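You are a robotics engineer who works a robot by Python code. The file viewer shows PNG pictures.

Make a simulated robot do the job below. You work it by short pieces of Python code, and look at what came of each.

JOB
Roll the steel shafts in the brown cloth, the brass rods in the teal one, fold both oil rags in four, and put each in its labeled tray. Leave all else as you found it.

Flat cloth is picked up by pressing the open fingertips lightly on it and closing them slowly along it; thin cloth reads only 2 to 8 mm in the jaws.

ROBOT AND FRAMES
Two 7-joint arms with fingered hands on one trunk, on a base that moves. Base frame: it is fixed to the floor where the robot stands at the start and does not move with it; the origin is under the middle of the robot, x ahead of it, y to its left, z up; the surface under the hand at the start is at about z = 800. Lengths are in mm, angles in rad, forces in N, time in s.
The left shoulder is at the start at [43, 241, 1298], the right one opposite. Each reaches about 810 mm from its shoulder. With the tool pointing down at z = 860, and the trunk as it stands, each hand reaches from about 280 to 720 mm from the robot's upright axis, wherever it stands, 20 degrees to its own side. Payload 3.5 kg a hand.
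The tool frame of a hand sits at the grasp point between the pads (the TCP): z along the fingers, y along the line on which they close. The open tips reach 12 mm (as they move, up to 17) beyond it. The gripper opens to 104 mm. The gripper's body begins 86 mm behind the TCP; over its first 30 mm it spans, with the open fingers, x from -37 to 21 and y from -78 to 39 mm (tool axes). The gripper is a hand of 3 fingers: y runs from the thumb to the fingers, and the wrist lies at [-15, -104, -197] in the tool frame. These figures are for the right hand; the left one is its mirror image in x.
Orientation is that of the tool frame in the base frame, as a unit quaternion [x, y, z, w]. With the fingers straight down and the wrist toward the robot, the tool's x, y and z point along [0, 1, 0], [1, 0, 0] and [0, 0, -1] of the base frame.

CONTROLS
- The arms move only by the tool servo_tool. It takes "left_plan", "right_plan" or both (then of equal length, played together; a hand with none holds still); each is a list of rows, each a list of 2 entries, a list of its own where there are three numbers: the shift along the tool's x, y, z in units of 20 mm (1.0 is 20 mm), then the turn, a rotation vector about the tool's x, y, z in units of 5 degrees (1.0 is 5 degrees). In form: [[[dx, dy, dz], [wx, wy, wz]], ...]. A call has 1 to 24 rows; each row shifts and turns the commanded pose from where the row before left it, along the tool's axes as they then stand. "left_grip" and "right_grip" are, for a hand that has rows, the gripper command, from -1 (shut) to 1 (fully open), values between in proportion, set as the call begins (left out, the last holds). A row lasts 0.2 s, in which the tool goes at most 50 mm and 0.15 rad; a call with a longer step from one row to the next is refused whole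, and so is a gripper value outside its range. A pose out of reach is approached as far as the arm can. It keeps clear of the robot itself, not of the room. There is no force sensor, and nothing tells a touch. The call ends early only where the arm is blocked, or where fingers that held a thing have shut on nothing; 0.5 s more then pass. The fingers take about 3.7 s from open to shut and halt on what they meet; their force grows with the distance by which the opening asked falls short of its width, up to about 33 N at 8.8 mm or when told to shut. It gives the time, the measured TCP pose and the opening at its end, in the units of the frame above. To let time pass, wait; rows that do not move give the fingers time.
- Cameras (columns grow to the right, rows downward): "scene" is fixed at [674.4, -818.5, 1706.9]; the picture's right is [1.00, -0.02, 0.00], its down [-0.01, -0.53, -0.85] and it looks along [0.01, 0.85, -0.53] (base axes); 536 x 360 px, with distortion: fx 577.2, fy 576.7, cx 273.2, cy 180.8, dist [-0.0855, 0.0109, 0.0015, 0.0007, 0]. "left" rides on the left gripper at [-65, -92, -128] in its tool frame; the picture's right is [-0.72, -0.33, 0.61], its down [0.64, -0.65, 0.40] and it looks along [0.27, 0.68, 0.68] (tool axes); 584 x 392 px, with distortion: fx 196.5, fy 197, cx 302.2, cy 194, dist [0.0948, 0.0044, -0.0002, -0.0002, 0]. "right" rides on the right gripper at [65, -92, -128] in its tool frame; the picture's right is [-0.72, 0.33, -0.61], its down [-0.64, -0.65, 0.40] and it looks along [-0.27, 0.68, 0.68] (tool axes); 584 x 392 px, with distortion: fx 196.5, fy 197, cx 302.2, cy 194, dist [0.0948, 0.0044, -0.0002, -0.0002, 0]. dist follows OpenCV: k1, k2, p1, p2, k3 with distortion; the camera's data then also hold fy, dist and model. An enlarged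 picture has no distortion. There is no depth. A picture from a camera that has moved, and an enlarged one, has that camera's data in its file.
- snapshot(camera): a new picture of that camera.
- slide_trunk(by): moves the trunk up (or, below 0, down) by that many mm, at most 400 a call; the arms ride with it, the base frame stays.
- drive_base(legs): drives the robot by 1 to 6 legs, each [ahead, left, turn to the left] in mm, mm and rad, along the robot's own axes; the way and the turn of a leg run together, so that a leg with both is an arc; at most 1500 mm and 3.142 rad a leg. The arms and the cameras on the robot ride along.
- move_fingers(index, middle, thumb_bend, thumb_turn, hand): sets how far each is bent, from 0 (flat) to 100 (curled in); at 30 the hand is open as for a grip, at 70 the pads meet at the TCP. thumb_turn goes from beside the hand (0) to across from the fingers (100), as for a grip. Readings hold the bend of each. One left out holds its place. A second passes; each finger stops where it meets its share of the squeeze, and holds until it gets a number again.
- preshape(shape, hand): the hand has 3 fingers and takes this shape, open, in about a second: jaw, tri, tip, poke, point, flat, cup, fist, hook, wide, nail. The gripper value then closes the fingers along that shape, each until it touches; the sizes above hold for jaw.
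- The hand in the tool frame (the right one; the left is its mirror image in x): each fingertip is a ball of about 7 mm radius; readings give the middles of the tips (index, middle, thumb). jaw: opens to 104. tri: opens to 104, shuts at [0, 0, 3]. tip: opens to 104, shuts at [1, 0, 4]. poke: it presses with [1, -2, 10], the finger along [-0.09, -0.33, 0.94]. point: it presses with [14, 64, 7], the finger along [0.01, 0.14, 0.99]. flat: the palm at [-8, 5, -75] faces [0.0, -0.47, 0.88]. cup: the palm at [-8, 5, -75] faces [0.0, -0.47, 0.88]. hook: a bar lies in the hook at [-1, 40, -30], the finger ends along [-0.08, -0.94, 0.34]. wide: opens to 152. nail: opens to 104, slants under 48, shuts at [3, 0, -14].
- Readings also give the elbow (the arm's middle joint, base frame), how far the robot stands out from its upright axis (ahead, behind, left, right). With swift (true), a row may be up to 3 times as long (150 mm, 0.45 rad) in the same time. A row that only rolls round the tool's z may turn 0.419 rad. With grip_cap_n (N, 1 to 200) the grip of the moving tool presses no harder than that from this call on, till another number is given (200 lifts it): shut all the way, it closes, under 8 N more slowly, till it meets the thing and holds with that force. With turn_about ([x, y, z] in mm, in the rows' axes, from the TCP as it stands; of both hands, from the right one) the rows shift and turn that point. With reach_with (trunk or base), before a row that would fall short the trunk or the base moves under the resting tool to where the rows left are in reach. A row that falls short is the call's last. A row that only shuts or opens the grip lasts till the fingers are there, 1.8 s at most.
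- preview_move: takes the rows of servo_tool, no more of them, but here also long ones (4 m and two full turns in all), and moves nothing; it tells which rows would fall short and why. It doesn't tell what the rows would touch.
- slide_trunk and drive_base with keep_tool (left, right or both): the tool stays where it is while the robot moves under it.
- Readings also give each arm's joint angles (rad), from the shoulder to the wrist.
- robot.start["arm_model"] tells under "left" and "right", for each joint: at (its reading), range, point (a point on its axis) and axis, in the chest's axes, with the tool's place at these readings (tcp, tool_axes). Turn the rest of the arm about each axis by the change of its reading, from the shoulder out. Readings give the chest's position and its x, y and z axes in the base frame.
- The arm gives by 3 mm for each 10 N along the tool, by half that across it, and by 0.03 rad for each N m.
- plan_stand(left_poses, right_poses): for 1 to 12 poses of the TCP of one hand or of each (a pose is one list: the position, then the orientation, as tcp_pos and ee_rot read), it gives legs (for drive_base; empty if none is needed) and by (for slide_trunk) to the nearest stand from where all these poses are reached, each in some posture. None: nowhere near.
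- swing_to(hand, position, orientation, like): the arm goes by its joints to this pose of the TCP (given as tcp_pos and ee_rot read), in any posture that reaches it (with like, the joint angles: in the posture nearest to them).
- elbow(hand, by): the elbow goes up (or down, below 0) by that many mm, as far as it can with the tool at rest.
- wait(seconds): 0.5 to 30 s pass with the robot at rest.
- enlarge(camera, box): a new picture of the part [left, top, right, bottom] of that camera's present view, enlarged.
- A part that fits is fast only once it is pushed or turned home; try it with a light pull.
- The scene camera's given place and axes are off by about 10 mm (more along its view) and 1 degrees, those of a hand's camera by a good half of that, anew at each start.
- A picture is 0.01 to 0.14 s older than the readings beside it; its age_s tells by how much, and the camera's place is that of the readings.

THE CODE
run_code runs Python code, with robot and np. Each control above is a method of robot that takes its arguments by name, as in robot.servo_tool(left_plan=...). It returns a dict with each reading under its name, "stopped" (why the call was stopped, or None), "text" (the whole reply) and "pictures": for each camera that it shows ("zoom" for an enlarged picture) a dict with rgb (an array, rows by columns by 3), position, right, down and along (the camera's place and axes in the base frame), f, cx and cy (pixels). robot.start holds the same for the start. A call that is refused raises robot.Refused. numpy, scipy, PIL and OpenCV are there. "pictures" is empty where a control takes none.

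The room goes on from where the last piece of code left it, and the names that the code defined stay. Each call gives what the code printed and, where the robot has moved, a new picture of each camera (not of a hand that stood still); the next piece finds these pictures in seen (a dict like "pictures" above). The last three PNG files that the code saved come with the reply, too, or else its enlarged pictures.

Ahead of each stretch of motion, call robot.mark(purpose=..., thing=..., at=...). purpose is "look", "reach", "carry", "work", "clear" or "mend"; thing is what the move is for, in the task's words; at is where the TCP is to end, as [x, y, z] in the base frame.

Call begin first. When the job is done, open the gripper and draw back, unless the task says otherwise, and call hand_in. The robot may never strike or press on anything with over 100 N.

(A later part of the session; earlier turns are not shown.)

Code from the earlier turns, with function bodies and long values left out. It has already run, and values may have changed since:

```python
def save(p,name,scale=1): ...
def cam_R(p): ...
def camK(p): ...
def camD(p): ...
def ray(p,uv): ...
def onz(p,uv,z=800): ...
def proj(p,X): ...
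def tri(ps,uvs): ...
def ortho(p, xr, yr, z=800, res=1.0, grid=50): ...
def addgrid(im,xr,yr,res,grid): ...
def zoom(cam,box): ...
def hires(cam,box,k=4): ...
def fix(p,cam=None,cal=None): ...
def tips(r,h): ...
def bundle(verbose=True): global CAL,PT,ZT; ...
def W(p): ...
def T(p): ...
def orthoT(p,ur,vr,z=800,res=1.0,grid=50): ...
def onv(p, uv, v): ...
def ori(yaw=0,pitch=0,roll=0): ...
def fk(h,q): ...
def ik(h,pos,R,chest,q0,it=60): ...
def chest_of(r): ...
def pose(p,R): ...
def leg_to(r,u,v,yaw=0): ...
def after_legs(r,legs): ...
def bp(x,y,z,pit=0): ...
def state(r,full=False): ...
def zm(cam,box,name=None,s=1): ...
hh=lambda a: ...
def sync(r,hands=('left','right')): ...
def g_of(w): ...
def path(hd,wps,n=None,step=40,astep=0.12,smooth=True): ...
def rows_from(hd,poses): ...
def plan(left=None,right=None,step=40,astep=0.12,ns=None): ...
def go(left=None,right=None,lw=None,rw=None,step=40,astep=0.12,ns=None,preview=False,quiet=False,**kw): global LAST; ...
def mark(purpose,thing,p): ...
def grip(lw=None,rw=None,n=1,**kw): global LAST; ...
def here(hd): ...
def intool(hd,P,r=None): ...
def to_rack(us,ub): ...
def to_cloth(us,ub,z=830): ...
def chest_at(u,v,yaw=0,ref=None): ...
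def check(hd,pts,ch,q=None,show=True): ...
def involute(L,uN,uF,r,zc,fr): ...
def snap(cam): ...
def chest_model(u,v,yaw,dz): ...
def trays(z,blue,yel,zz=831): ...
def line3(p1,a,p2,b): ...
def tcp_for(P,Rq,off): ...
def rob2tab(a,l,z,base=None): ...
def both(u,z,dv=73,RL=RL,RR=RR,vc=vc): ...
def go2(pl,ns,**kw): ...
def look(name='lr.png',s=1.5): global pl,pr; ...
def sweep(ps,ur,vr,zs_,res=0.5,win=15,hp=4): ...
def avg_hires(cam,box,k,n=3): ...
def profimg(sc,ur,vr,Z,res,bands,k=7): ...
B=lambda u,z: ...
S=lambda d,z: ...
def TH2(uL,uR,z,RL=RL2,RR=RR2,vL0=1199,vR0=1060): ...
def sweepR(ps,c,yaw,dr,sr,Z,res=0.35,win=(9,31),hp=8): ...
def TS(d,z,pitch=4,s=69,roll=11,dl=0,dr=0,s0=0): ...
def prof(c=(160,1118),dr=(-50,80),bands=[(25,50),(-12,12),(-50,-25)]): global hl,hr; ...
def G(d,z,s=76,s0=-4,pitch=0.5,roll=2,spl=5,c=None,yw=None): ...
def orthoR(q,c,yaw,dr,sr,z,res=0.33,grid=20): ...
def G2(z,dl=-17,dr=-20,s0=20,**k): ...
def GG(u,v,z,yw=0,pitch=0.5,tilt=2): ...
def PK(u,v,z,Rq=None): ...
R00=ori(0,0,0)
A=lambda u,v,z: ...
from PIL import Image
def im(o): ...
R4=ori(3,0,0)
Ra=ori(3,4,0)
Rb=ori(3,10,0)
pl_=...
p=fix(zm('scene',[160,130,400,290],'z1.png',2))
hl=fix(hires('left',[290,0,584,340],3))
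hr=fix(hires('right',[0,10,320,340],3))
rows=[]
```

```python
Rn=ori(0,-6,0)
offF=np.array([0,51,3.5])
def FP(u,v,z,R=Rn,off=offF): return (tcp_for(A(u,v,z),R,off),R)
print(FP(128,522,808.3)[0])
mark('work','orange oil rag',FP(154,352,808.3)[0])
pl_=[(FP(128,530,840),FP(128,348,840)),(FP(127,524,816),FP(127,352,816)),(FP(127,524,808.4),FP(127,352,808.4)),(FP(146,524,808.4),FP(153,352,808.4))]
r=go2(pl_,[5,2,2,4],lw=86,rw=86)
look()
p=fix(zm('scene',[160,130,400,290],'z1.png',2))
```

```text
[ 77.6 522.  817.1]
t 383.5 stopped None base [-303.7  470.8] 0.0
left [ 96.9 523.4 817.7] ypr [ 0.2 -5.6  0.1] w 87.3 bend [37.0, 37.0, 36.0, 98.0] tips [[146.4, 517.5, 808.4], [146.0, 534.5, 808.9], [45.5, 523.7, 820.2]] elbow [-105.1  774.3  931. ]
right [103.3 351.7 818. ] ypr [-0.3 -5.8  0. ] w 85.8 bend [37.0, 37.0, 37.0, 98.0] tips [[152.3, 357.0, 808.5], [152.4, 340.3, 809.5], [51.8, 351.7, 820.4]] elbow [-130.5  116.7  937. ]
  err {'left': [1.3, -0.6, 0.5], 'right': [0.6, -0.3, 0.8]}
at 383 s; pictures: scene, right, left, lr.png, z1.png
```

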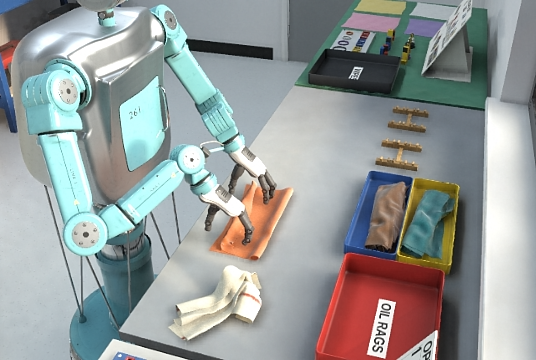

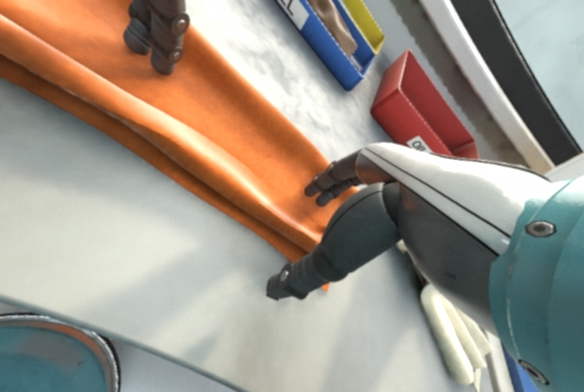

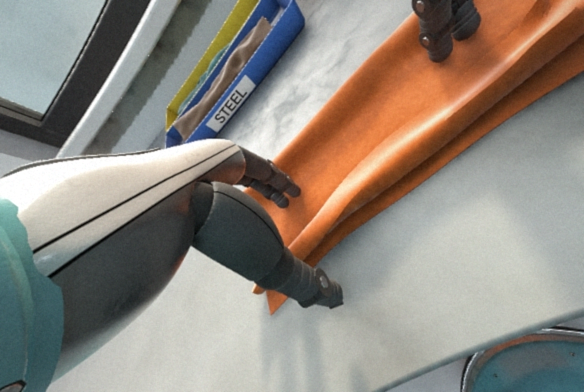

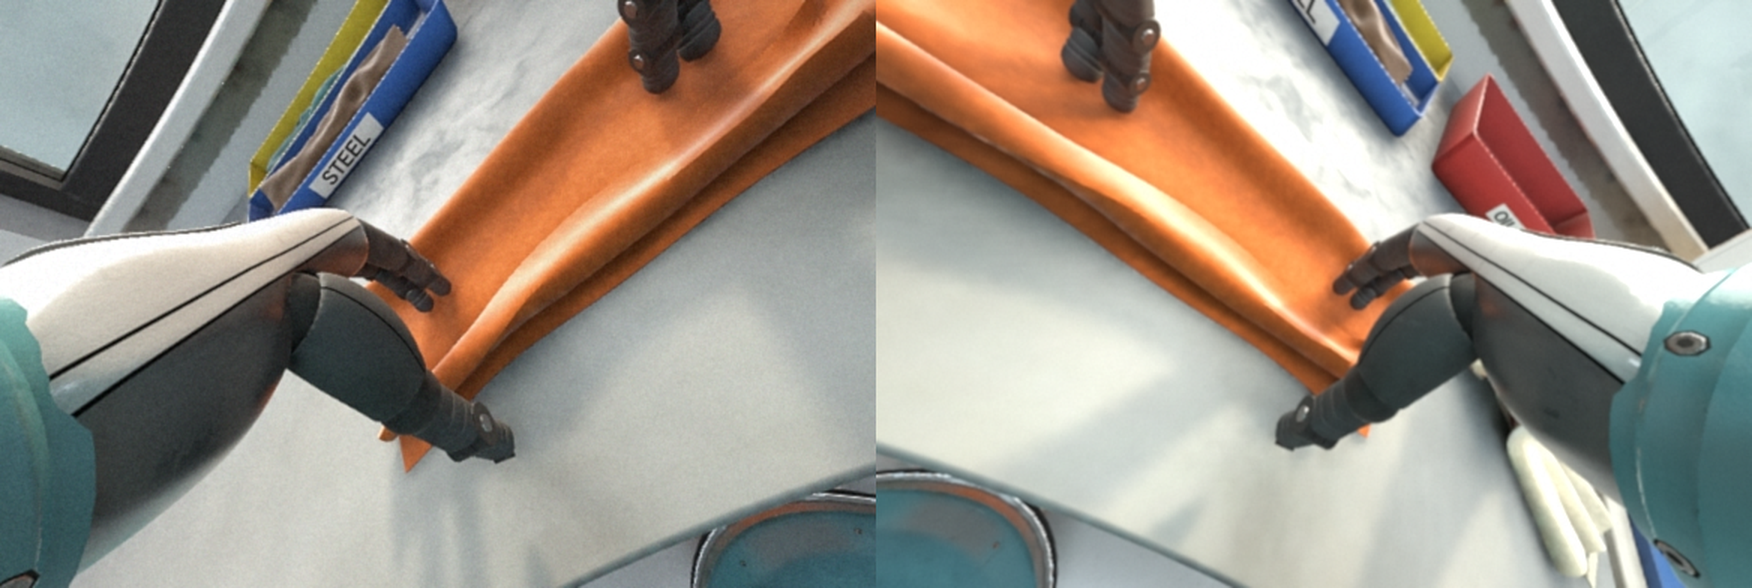

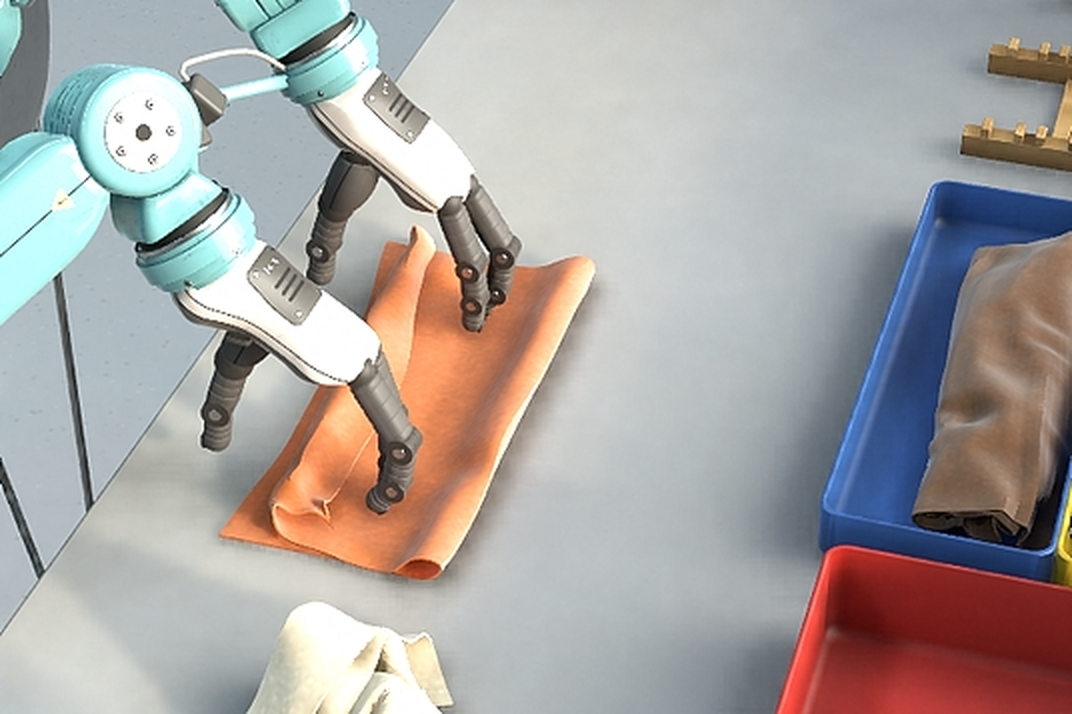

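```python
def tri3(ur,vr,zs=(802,),res=0.6,bl=[250,0,584,392],br=[0,0,334,392],bs=[160,130,400,290],name='o.png'):
    global hl,hr,hs
    hl=fix(hires('left',bl,3)); hr=fix(hires('right',br,3)); hs=fix(hires('scene',bs,3))
    rows=[np.hstack([im(orthoT(q,ur,vr,z=z,res=res)) for q in (hl,hr,hs)]) for z in zs]
    Image.fromarray(np.vstack(rows).astype('uint8')).save(name)
tri3((30,250),(270,620),(802,812))
```

```text
at 383 s; pictures: o.png
```

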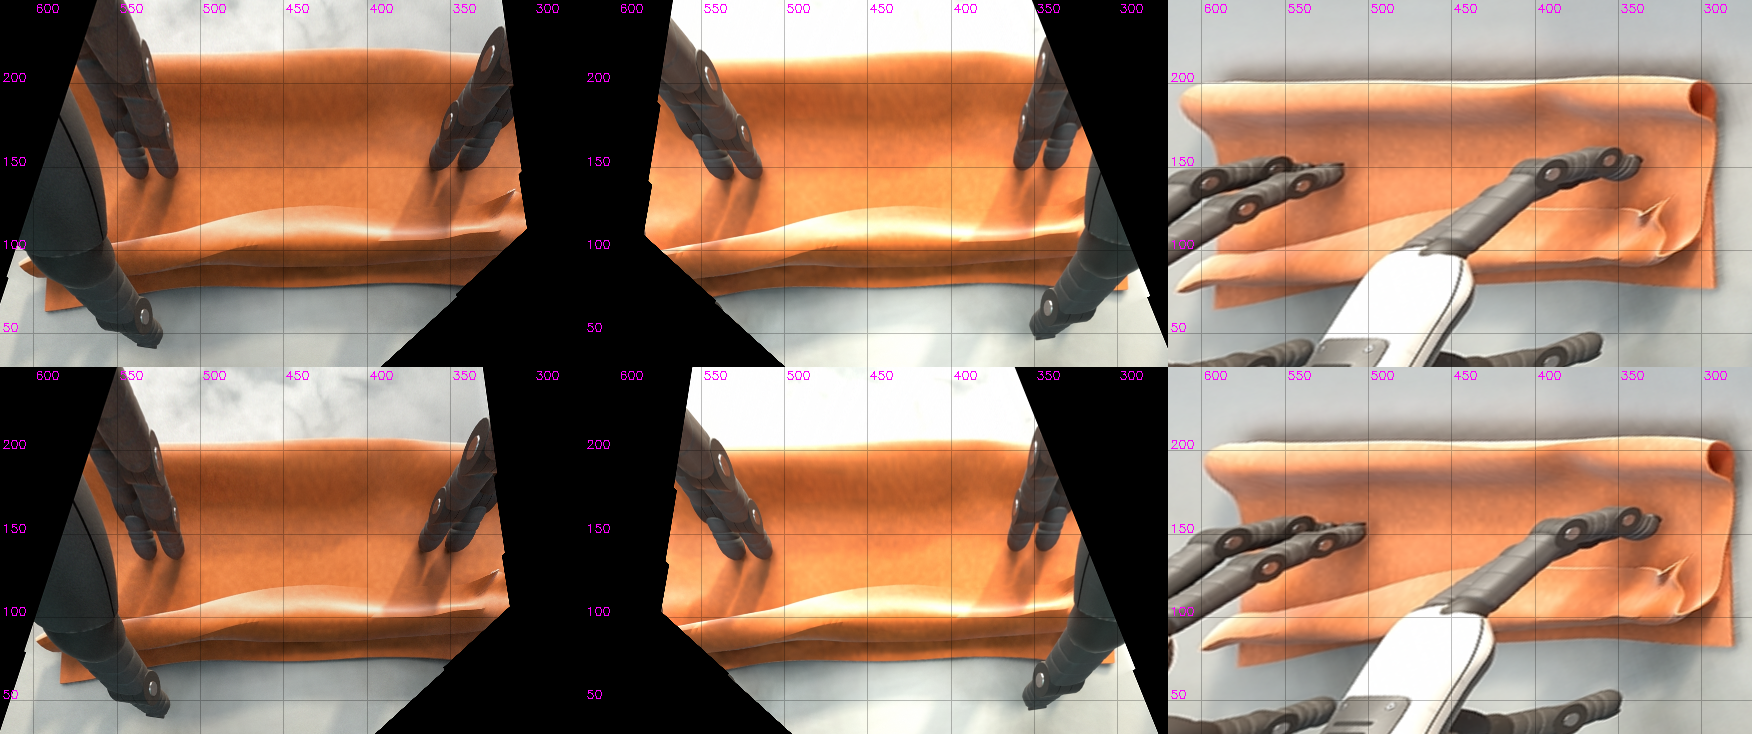

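```python
Rp=ori(0,3,0)
def TP(u,v,z,w,R=Rp): return (tcp_for(A(u,v,z),R,np.array([0,-(w/2+8),2.8])),R)
mark('work','orange oil rag',TP(85,352,805.6,89)[0])
Rm=ori(0,-2,0)
pl_=[(FP(148,524,816,Rn),FP(154,352,816,Rn)),(TP(80,526,818,64,Rm),TP(83,352,818,64,Rm)),(TP(82,526,812,64),TP(85,352,812,64)),(TP(82,526,805.6,64),TP(85,352,805.6,64))]
r=go2(pl_,[1,3,2,2],lw=64,rw=64)
r=go2([(TP(82,526,805.2,90),TP(85,352,805.2,90))],[5],lw=90,rw=90)
tri3((30,250),(270,620),(802,812))
```

```text
t 385.6 stopped None base [-303.7  470.8] 0.0
left [123.  524.8 813.7] ypr [ 0.2  2.8 -0.3] w 63.6 bend [45.0, 45.0, 46.0, 100.0] tips [[162.2, 519.0, 811.2], [161.6, 536.2, 811.2], [83.2, 525.3, 808.7]] elbow [-109.9  782.2  931. ]
right [125.5 352.1 814.2] ypr [-0.2  2.6  0.3] w 64.5 bend [45.0, 45.0, 45.0, 99.0] tips [[164.1, 357.5, 812.0], [165.3, 341.1, 811.3], [85.6, 352.0, 809.4]] elbow [-139.7  112.5  936. ]
  err {'left': [1.2, -1.2, 3.2], 'right': [0.7, 0.1, 3.7]}
t 387.1 stopped None base [-303.7  470.8] 0.0
left [135.4 525.2 812.5] ypr [ 0.2  2.5 -0.2] w 93.6 bend [36.0, 35.0, 9.0, 98.0] tips [[186.6, 519.3, 810.5], [187.7, 536.0, 810.6], [75.2, 525.2, 809.3]] elbow [-101.3  781.9  935. ]
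right [139.4 352.  814.9] ypr [-0.1  2.4  0.2] w 87.9 bend [39.0, 38.0, 36.0, 99.0] tips [[186.5, 357.6, 812.1], [188.6, 340.8, 812.5], [94.4, 351.5, 808.0]] elbow [-130.5  116.7  938. ]
  err {'left': [0.6, -0.8, 1.7], 'right': [1.6, 0.0, 4.1]}
at 389 s; pictures: scene, right, left, o.png
```

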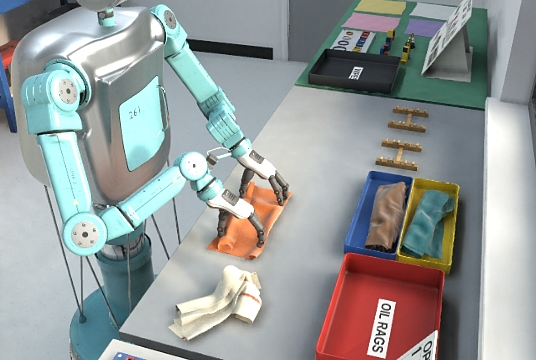

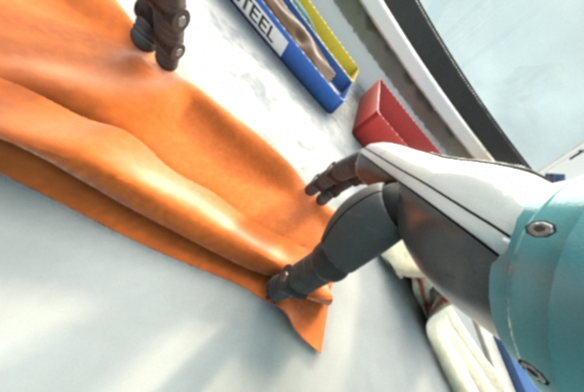

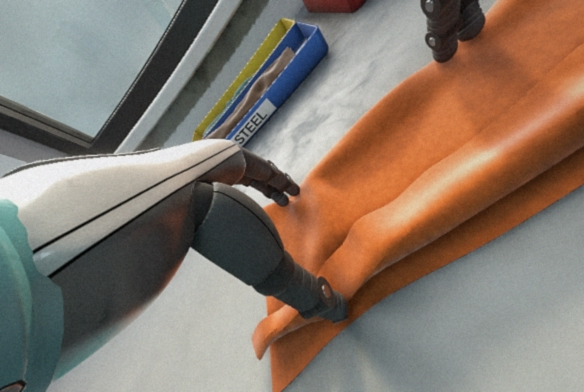

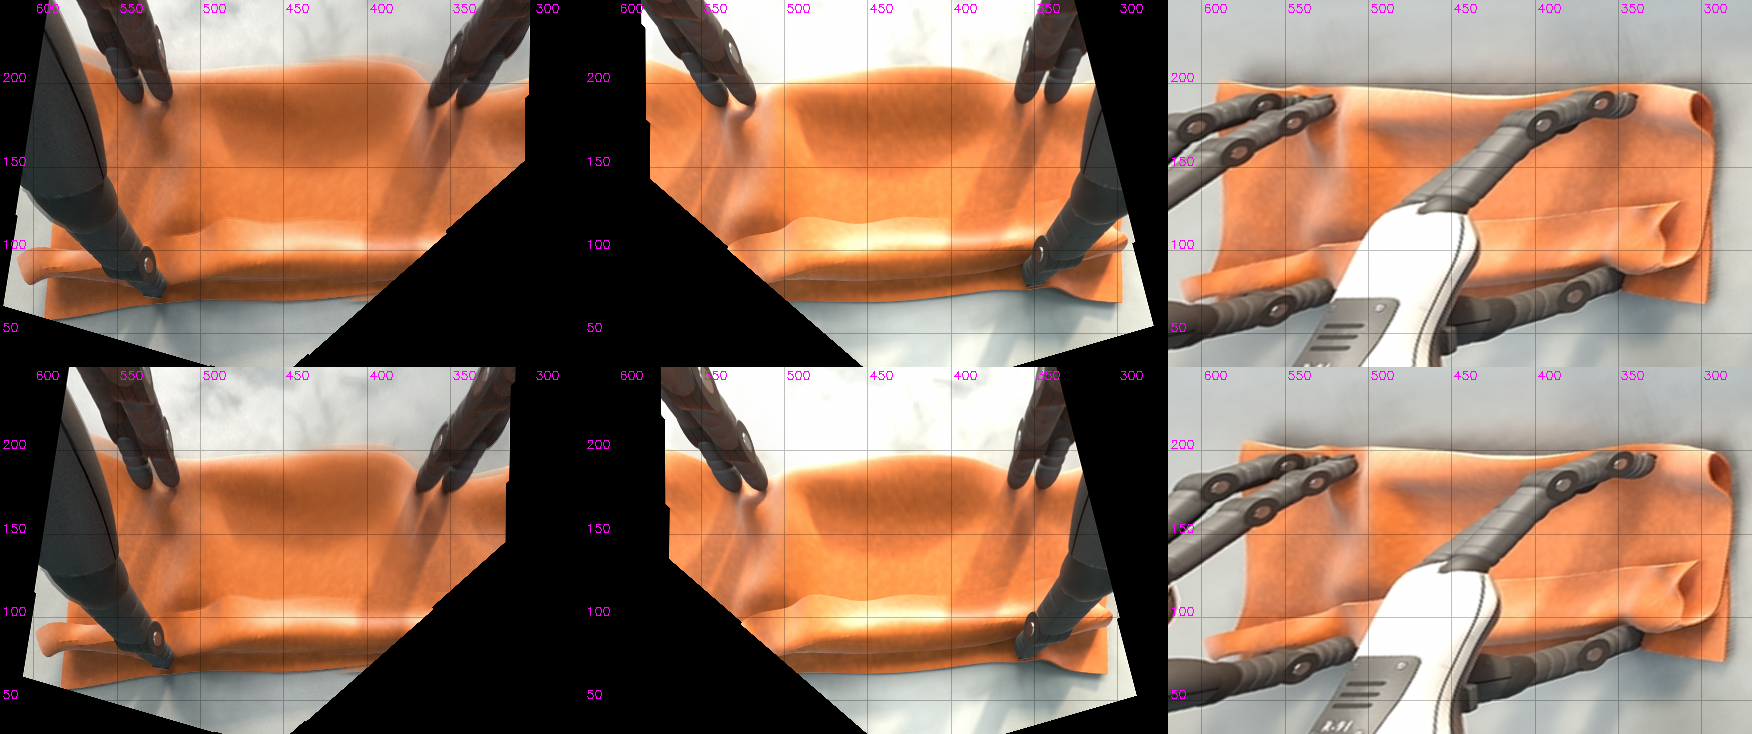

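```python
mark('mend','orange oil rag',A(105,325,855))
pl_=[((A(134,526,826),Rp),(A(138,352,826),Rp)),((A(118,548,850),R00),(A(124,338,850),R00)),((A(98,570,855),R00),(A(108,325,855),R00))]
r=go2(pl_[:1],[2],lw=86,rw=86,quiet=True)
r=go2(pl_[1:],[2,3],lw=56,rw=64)
tri3((30,250),(270,620),(802,815))
p1=fix(zm('scene',[200,222,270,268],'z1.png',2))
```

```text
STOPPED stopped in row 2 (left hand): the held thing left the tool; the commanded pose is now the measured one
t 391.3 stopped None base [-303.7  470.8] 0.0
left [ 98.2 569.8 855.4] ypr [-0.3  0.2 -0.1] w 55.5 bend [49.0, 48.0, 49.0, 100.0] tips [[133.1, 563.6, 851.4], [134.8, 580.5, 851.3], [63.7, 569.7, 851.7]] elbow [-115.2  819.5  941. ]
right [107.8 325.1 854.9] ypr [-0.2 -0.   0.2] w 63.0 bend [45.0, 46.0, 46.0, 99.0] tips [[146.7, 331.4, 851.0], [147.2, 313.8, 850.3], [68.3, 325.2, 852.2]] elbow [-138.3   92.9  946. ]
  err {'left': [0.2, -0.2, 0.4], 'right': [-0.2, 0.1, -0.1]}
at 391 s; pictures: scene, right, left, o.png, z1.png
```

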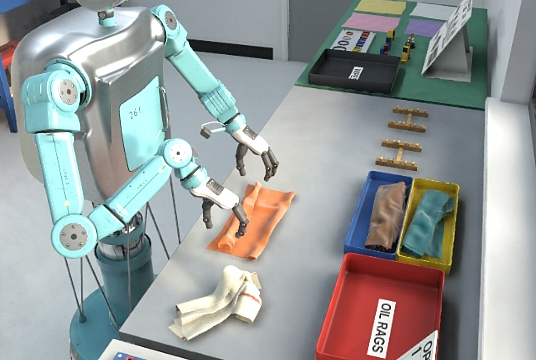

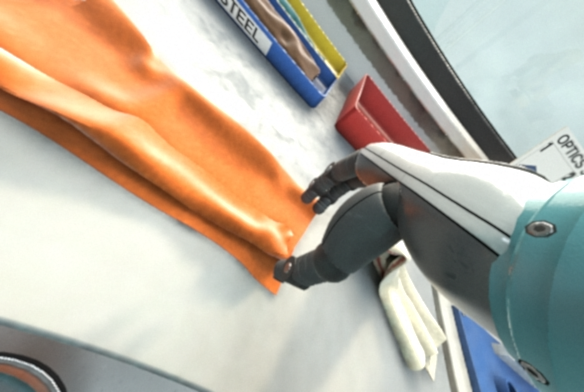

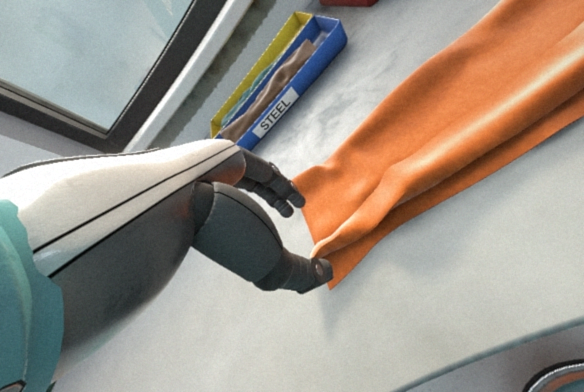

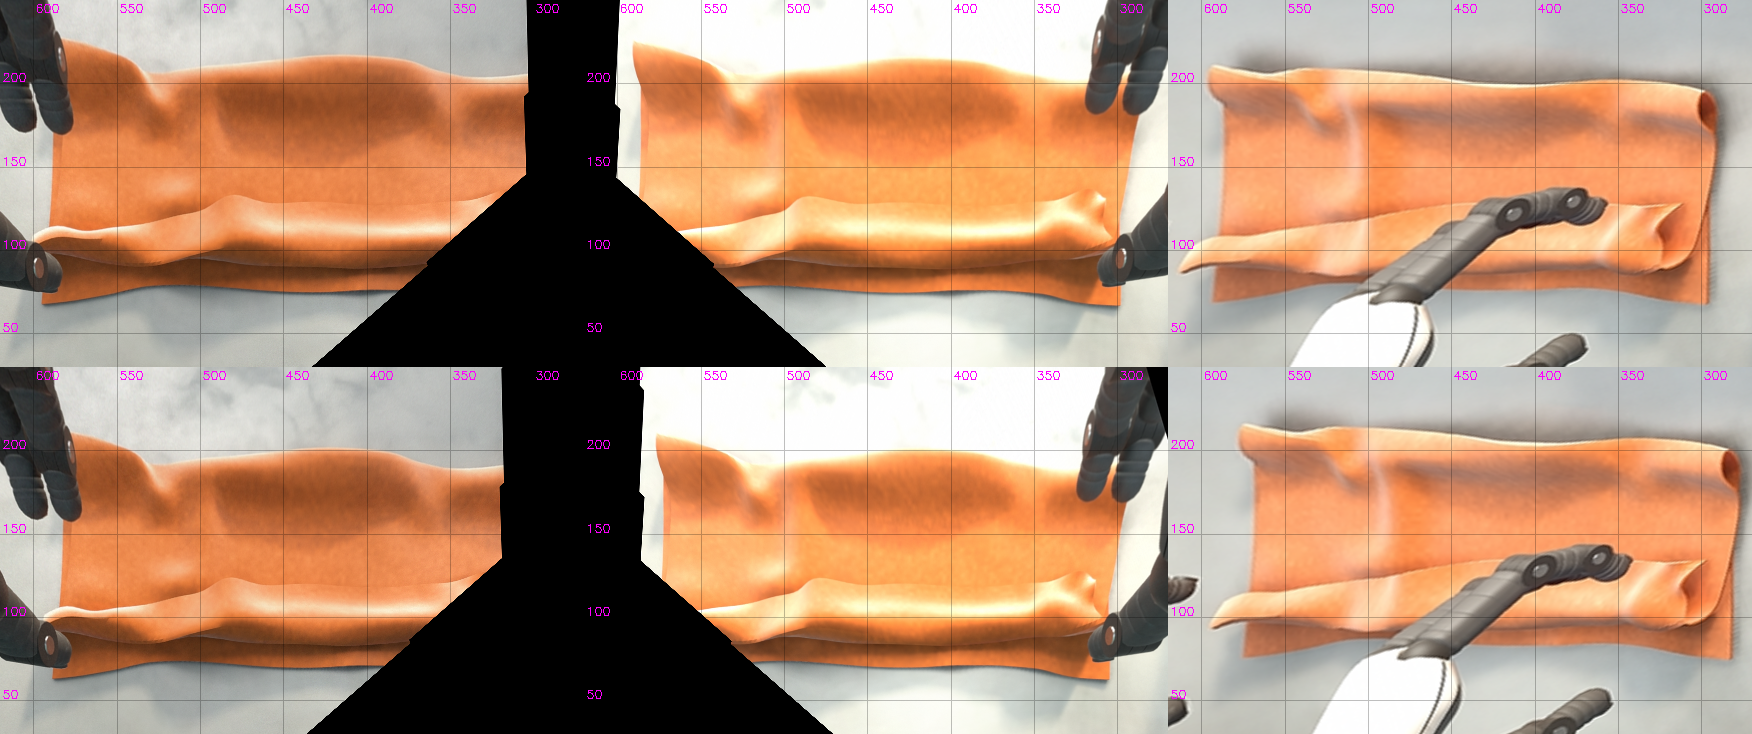

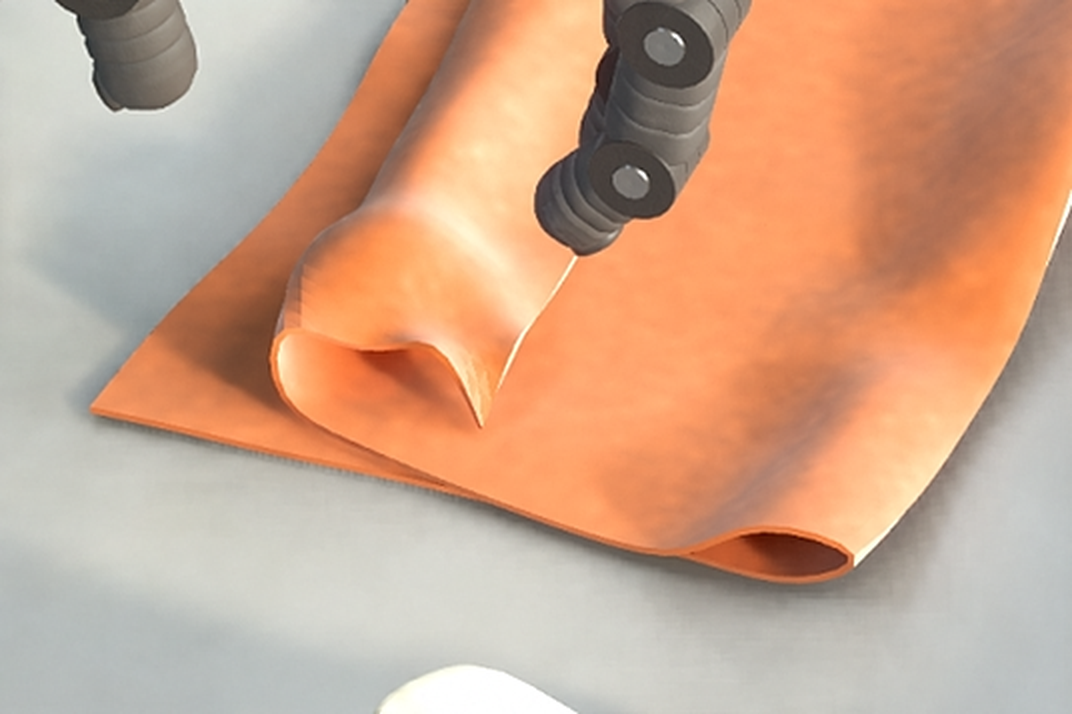

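```python
mark('mend','orange oil rag',A(98,325,817))
r=go2([((A(101,566,832),R00),(A(108,325,832),R00)),((A(101,566,816.8),R00),(A(108,325,816.8),R00))],[2,3],lw=38,rw=52,quiet=True)
r=go2([((A(97,566,817),R00),(A(98,325,817),R00)),((A(97,566,817),R00),(A(98,325,817),R00))],[8,3],lw=0,rw=0,grip_cap_n=15)
look()
p1=fix(zm('scene',[200,222,270,268],'z1.png',2))
p2=fix(zm('scene',[230,160,300,206],'z2.png',2))
```

```text
t 396.1 stopped None base [-303.7  470.8] 0.0
left [ 96.2 565.4 817.4] ypr [-0.3  0.1 -0.2] w 0.0 bend [71.0, 71.0, 70.0, 100.0] tips [[96.6, 554.7, 814.8], [99.2, 576.5, 814.3], [90.2, 567.0, 812.7]] elbow [-128.8  822.2  936. ]
right [ 98.8 324.8 816.9] ypr [-0.1 -0.1  0.2] w 0.0 bend [70.0, 71.0, 70.0, 100.0] tips [[98.2, 333.5, 814.2], [100.5, 315.5, 813.2], [91.2, 324.6, 812.9]] elbow [-161.    88.3  941. ]
  err {'left': [-0.8, -0.6, 0.4], 'right': [0.8, -0.2, -0.1]}
at 396 s; pictures: scene, right, left, lr.png, z1.png, z2.png
```

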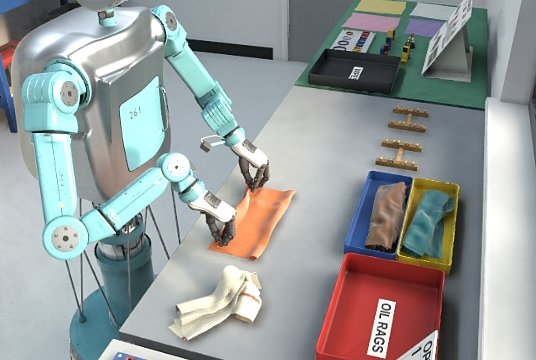

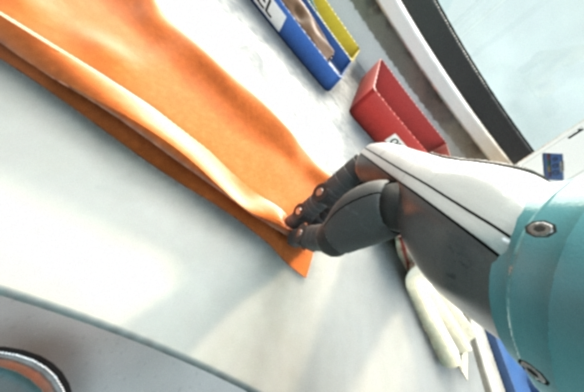

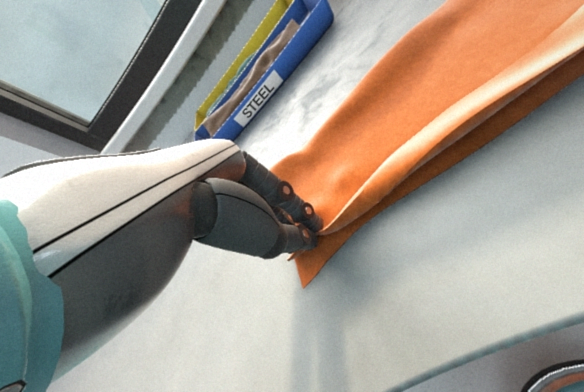

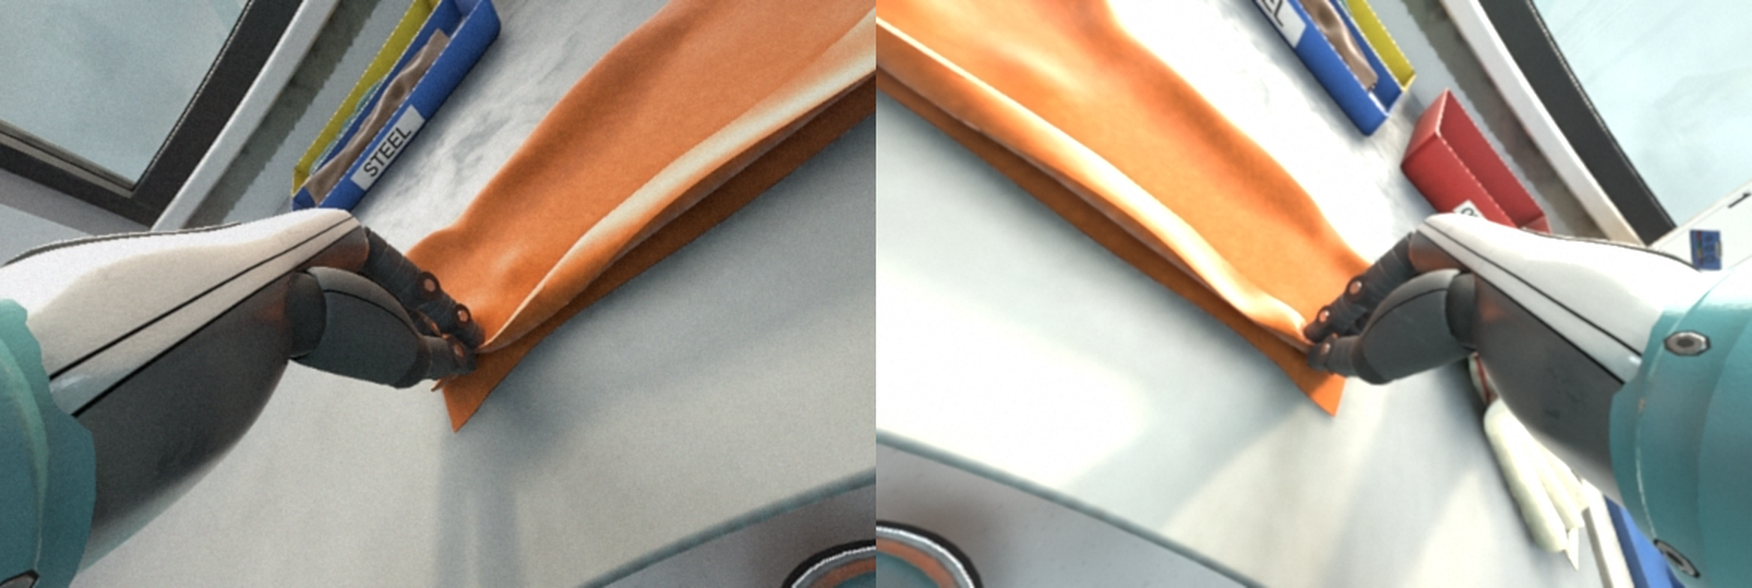

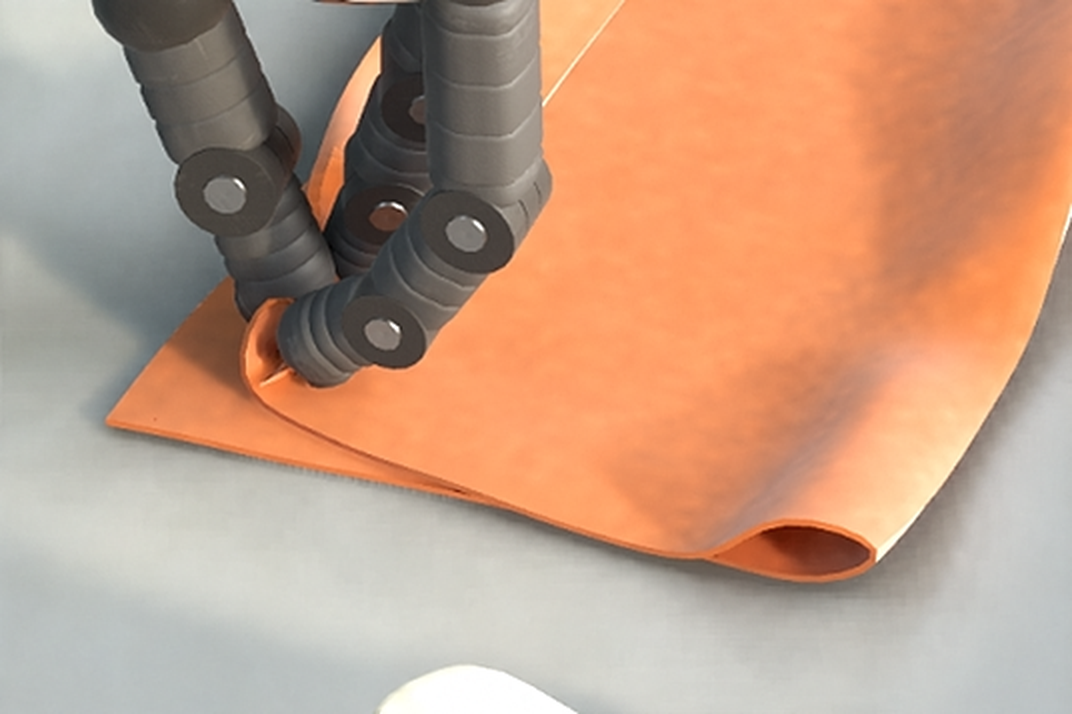

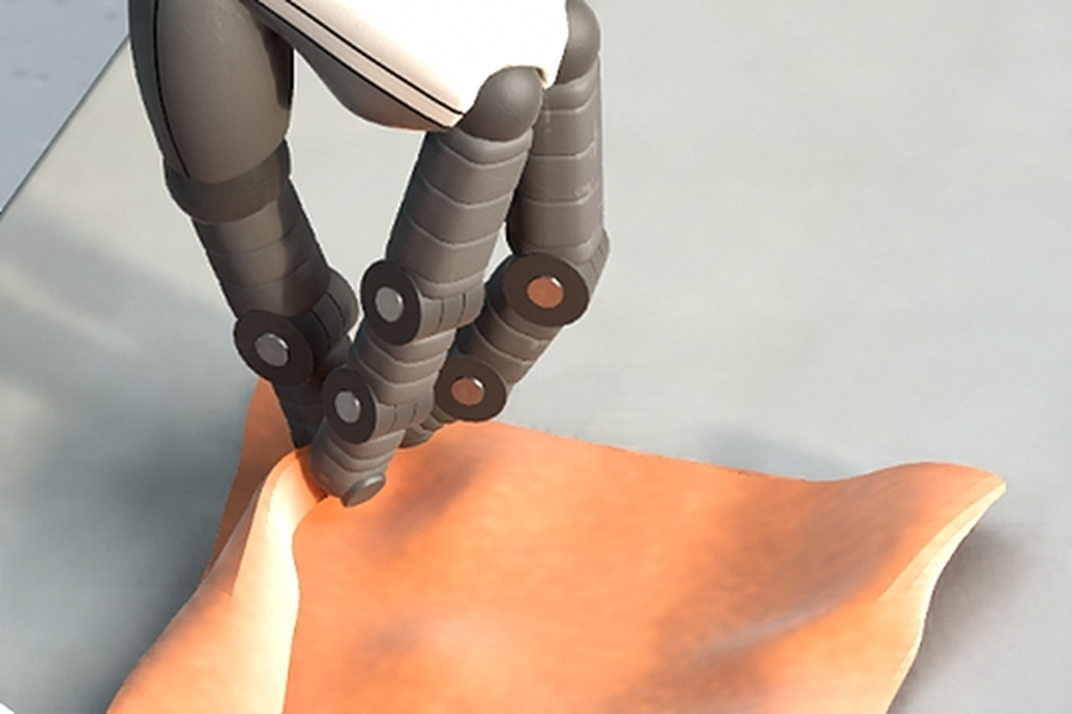

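```python
r=go2([((A(102,566,828),R00),(A(104,325,828),R00)),((A(118,566,855),R00),(A(122,325,855),R00))],[2,2],grip_cap_n=20)
look()
p1=fix(zm('scene',[190,150,320,268],'z1.png',2))
```

```text
t 397.5 stopped None base [-303.7  470.8] 0.0
left [116.9 565.5 855.2] ypr [-0.3  0.1 -0.2] w 0.0 bend [71.0, 71.0, 70.0, 100.0] tips [[117.9, 558.9, 851.0], [119.5, 577.8, 849.7], [110.5, 567.7, 852.9]] elbow [-104.4  812.6  944. ]
right [122.4 325.3 854.8] ypr [-0.1 -0.1  0.2] w 0.0 bend [71.0, 71.0, 70.0, 100.0] tips [[124.1, 331.3, 851.2], [123.9, 314.3, 849.0], [115.4, 324.3, 851.7]] elbow [-128.5   95.2  949. ]
  err {'left': [-1.1, -0.5, 0.2], 'right': [0.4, 0.3, -0.2]}
at 398 s; pictures: scene, right, left, lr.png, z1.png
```

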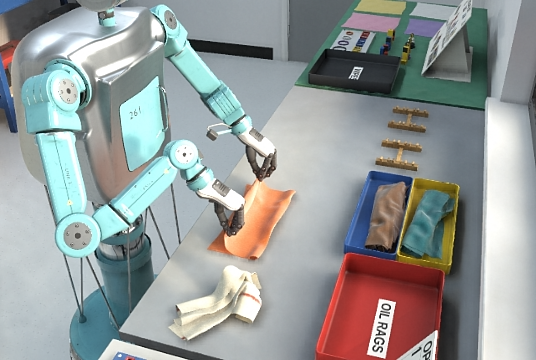

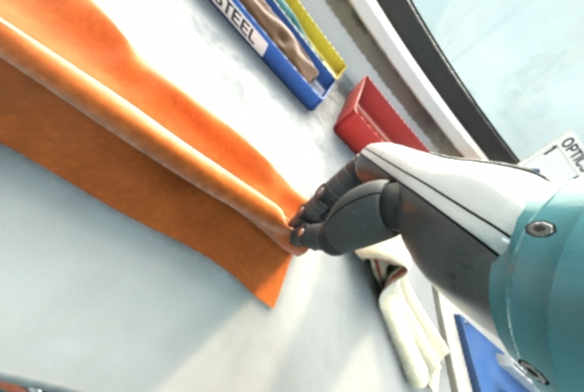

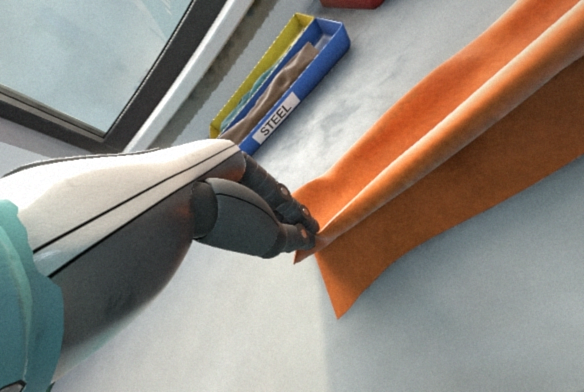

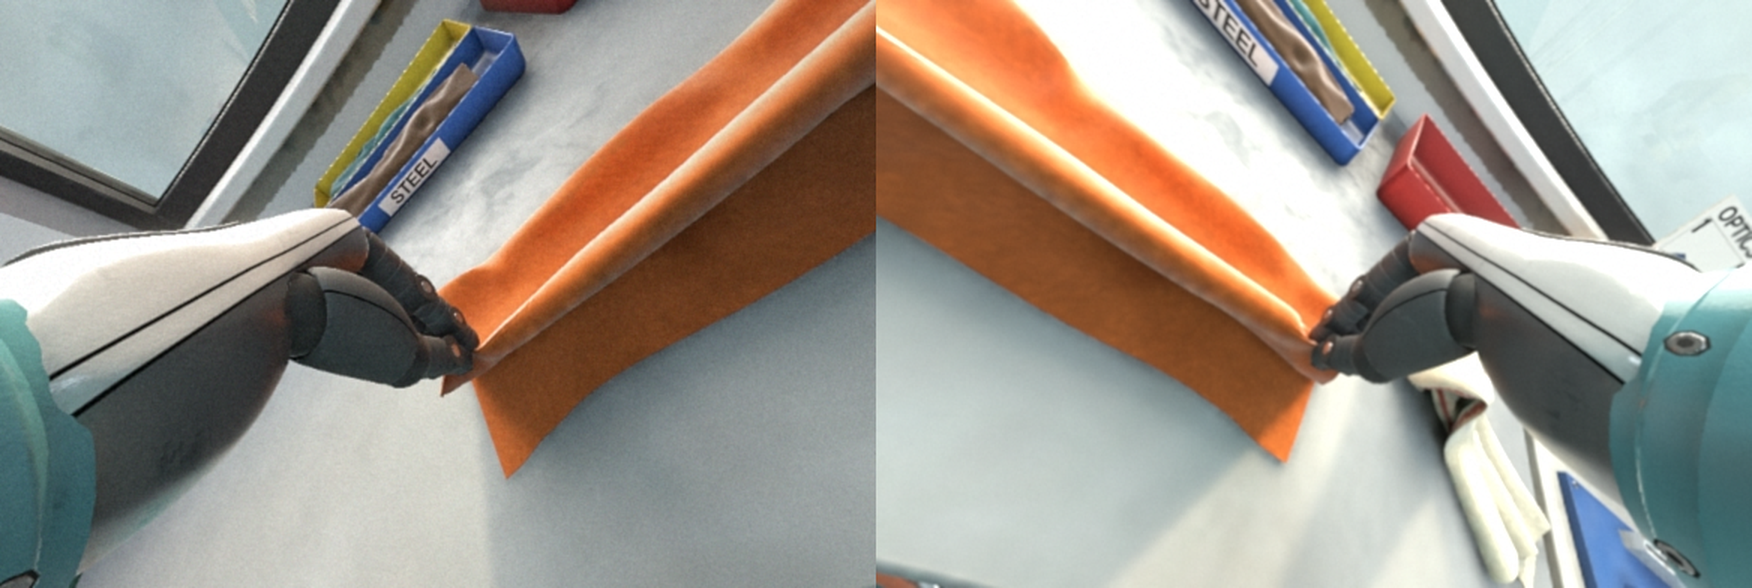

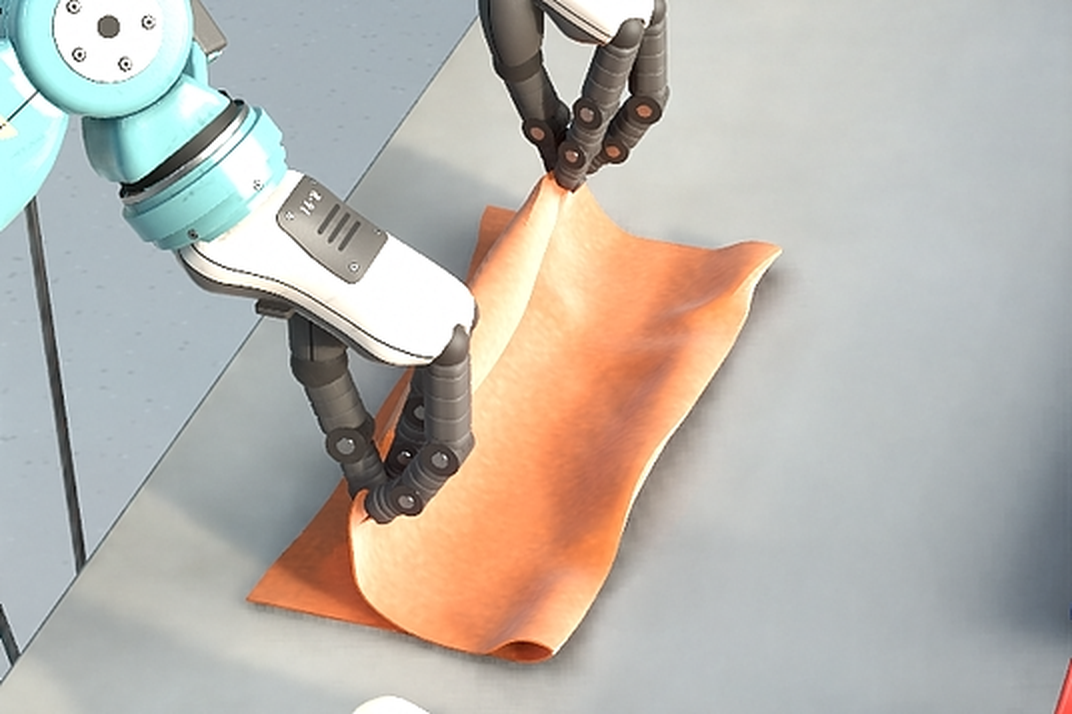

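```python
mark('mend','orange oil rag',A(120,325,828))
def both(ul,ur,z,R=R00,vl=566,vr=325): return ((A(ul,vl,z),R),(A(ur,vr,z),R))
r=go2([both(160,162,905),both(215,215,930),both(268,268,915)],[2,2,2],quiet=True)
p1=fix(zm('scene',[190,130,350,268],'z1.png',2))
r=go2([both(258,258,905),both(215,215,868),both(165,165,838),both(122,122,828)],[1,3,3,3])
tri3((30,270),(270,620),(802,815))
```

```text
t 403.1 stopped None base [-303.7  470.8] 0.0
left [121.3 565.2 828.3] ypr [-0.3  0.2 -0.1] w 0.0 bend [71.0, 71.0, 70.0, 100.0] tips [[122.0, 558.8, 825.3], [123.9, 577.5, 822.8], [114.9, 567.5, 826.0]] elbow [-116.7  811.5  938. ]
right [122.6 325.2 827.9] ypr [-0.2 -0.   0.2] w 0.0 bend [71.0, 71.0, 70.0, 100.0] tips [[124.3, 331.2, 824.3], [124.0, 314.2, 822.1], [115.6, 324.3, 824.8]] elbow [-143.7   96.3  942. ]
  err {'left': [-0.7, -0.8, 0.3], 'right': [0.6, 0.2, -0.1]}
at 403 s; pictures: scene, right, left, z1.png, o.png
```

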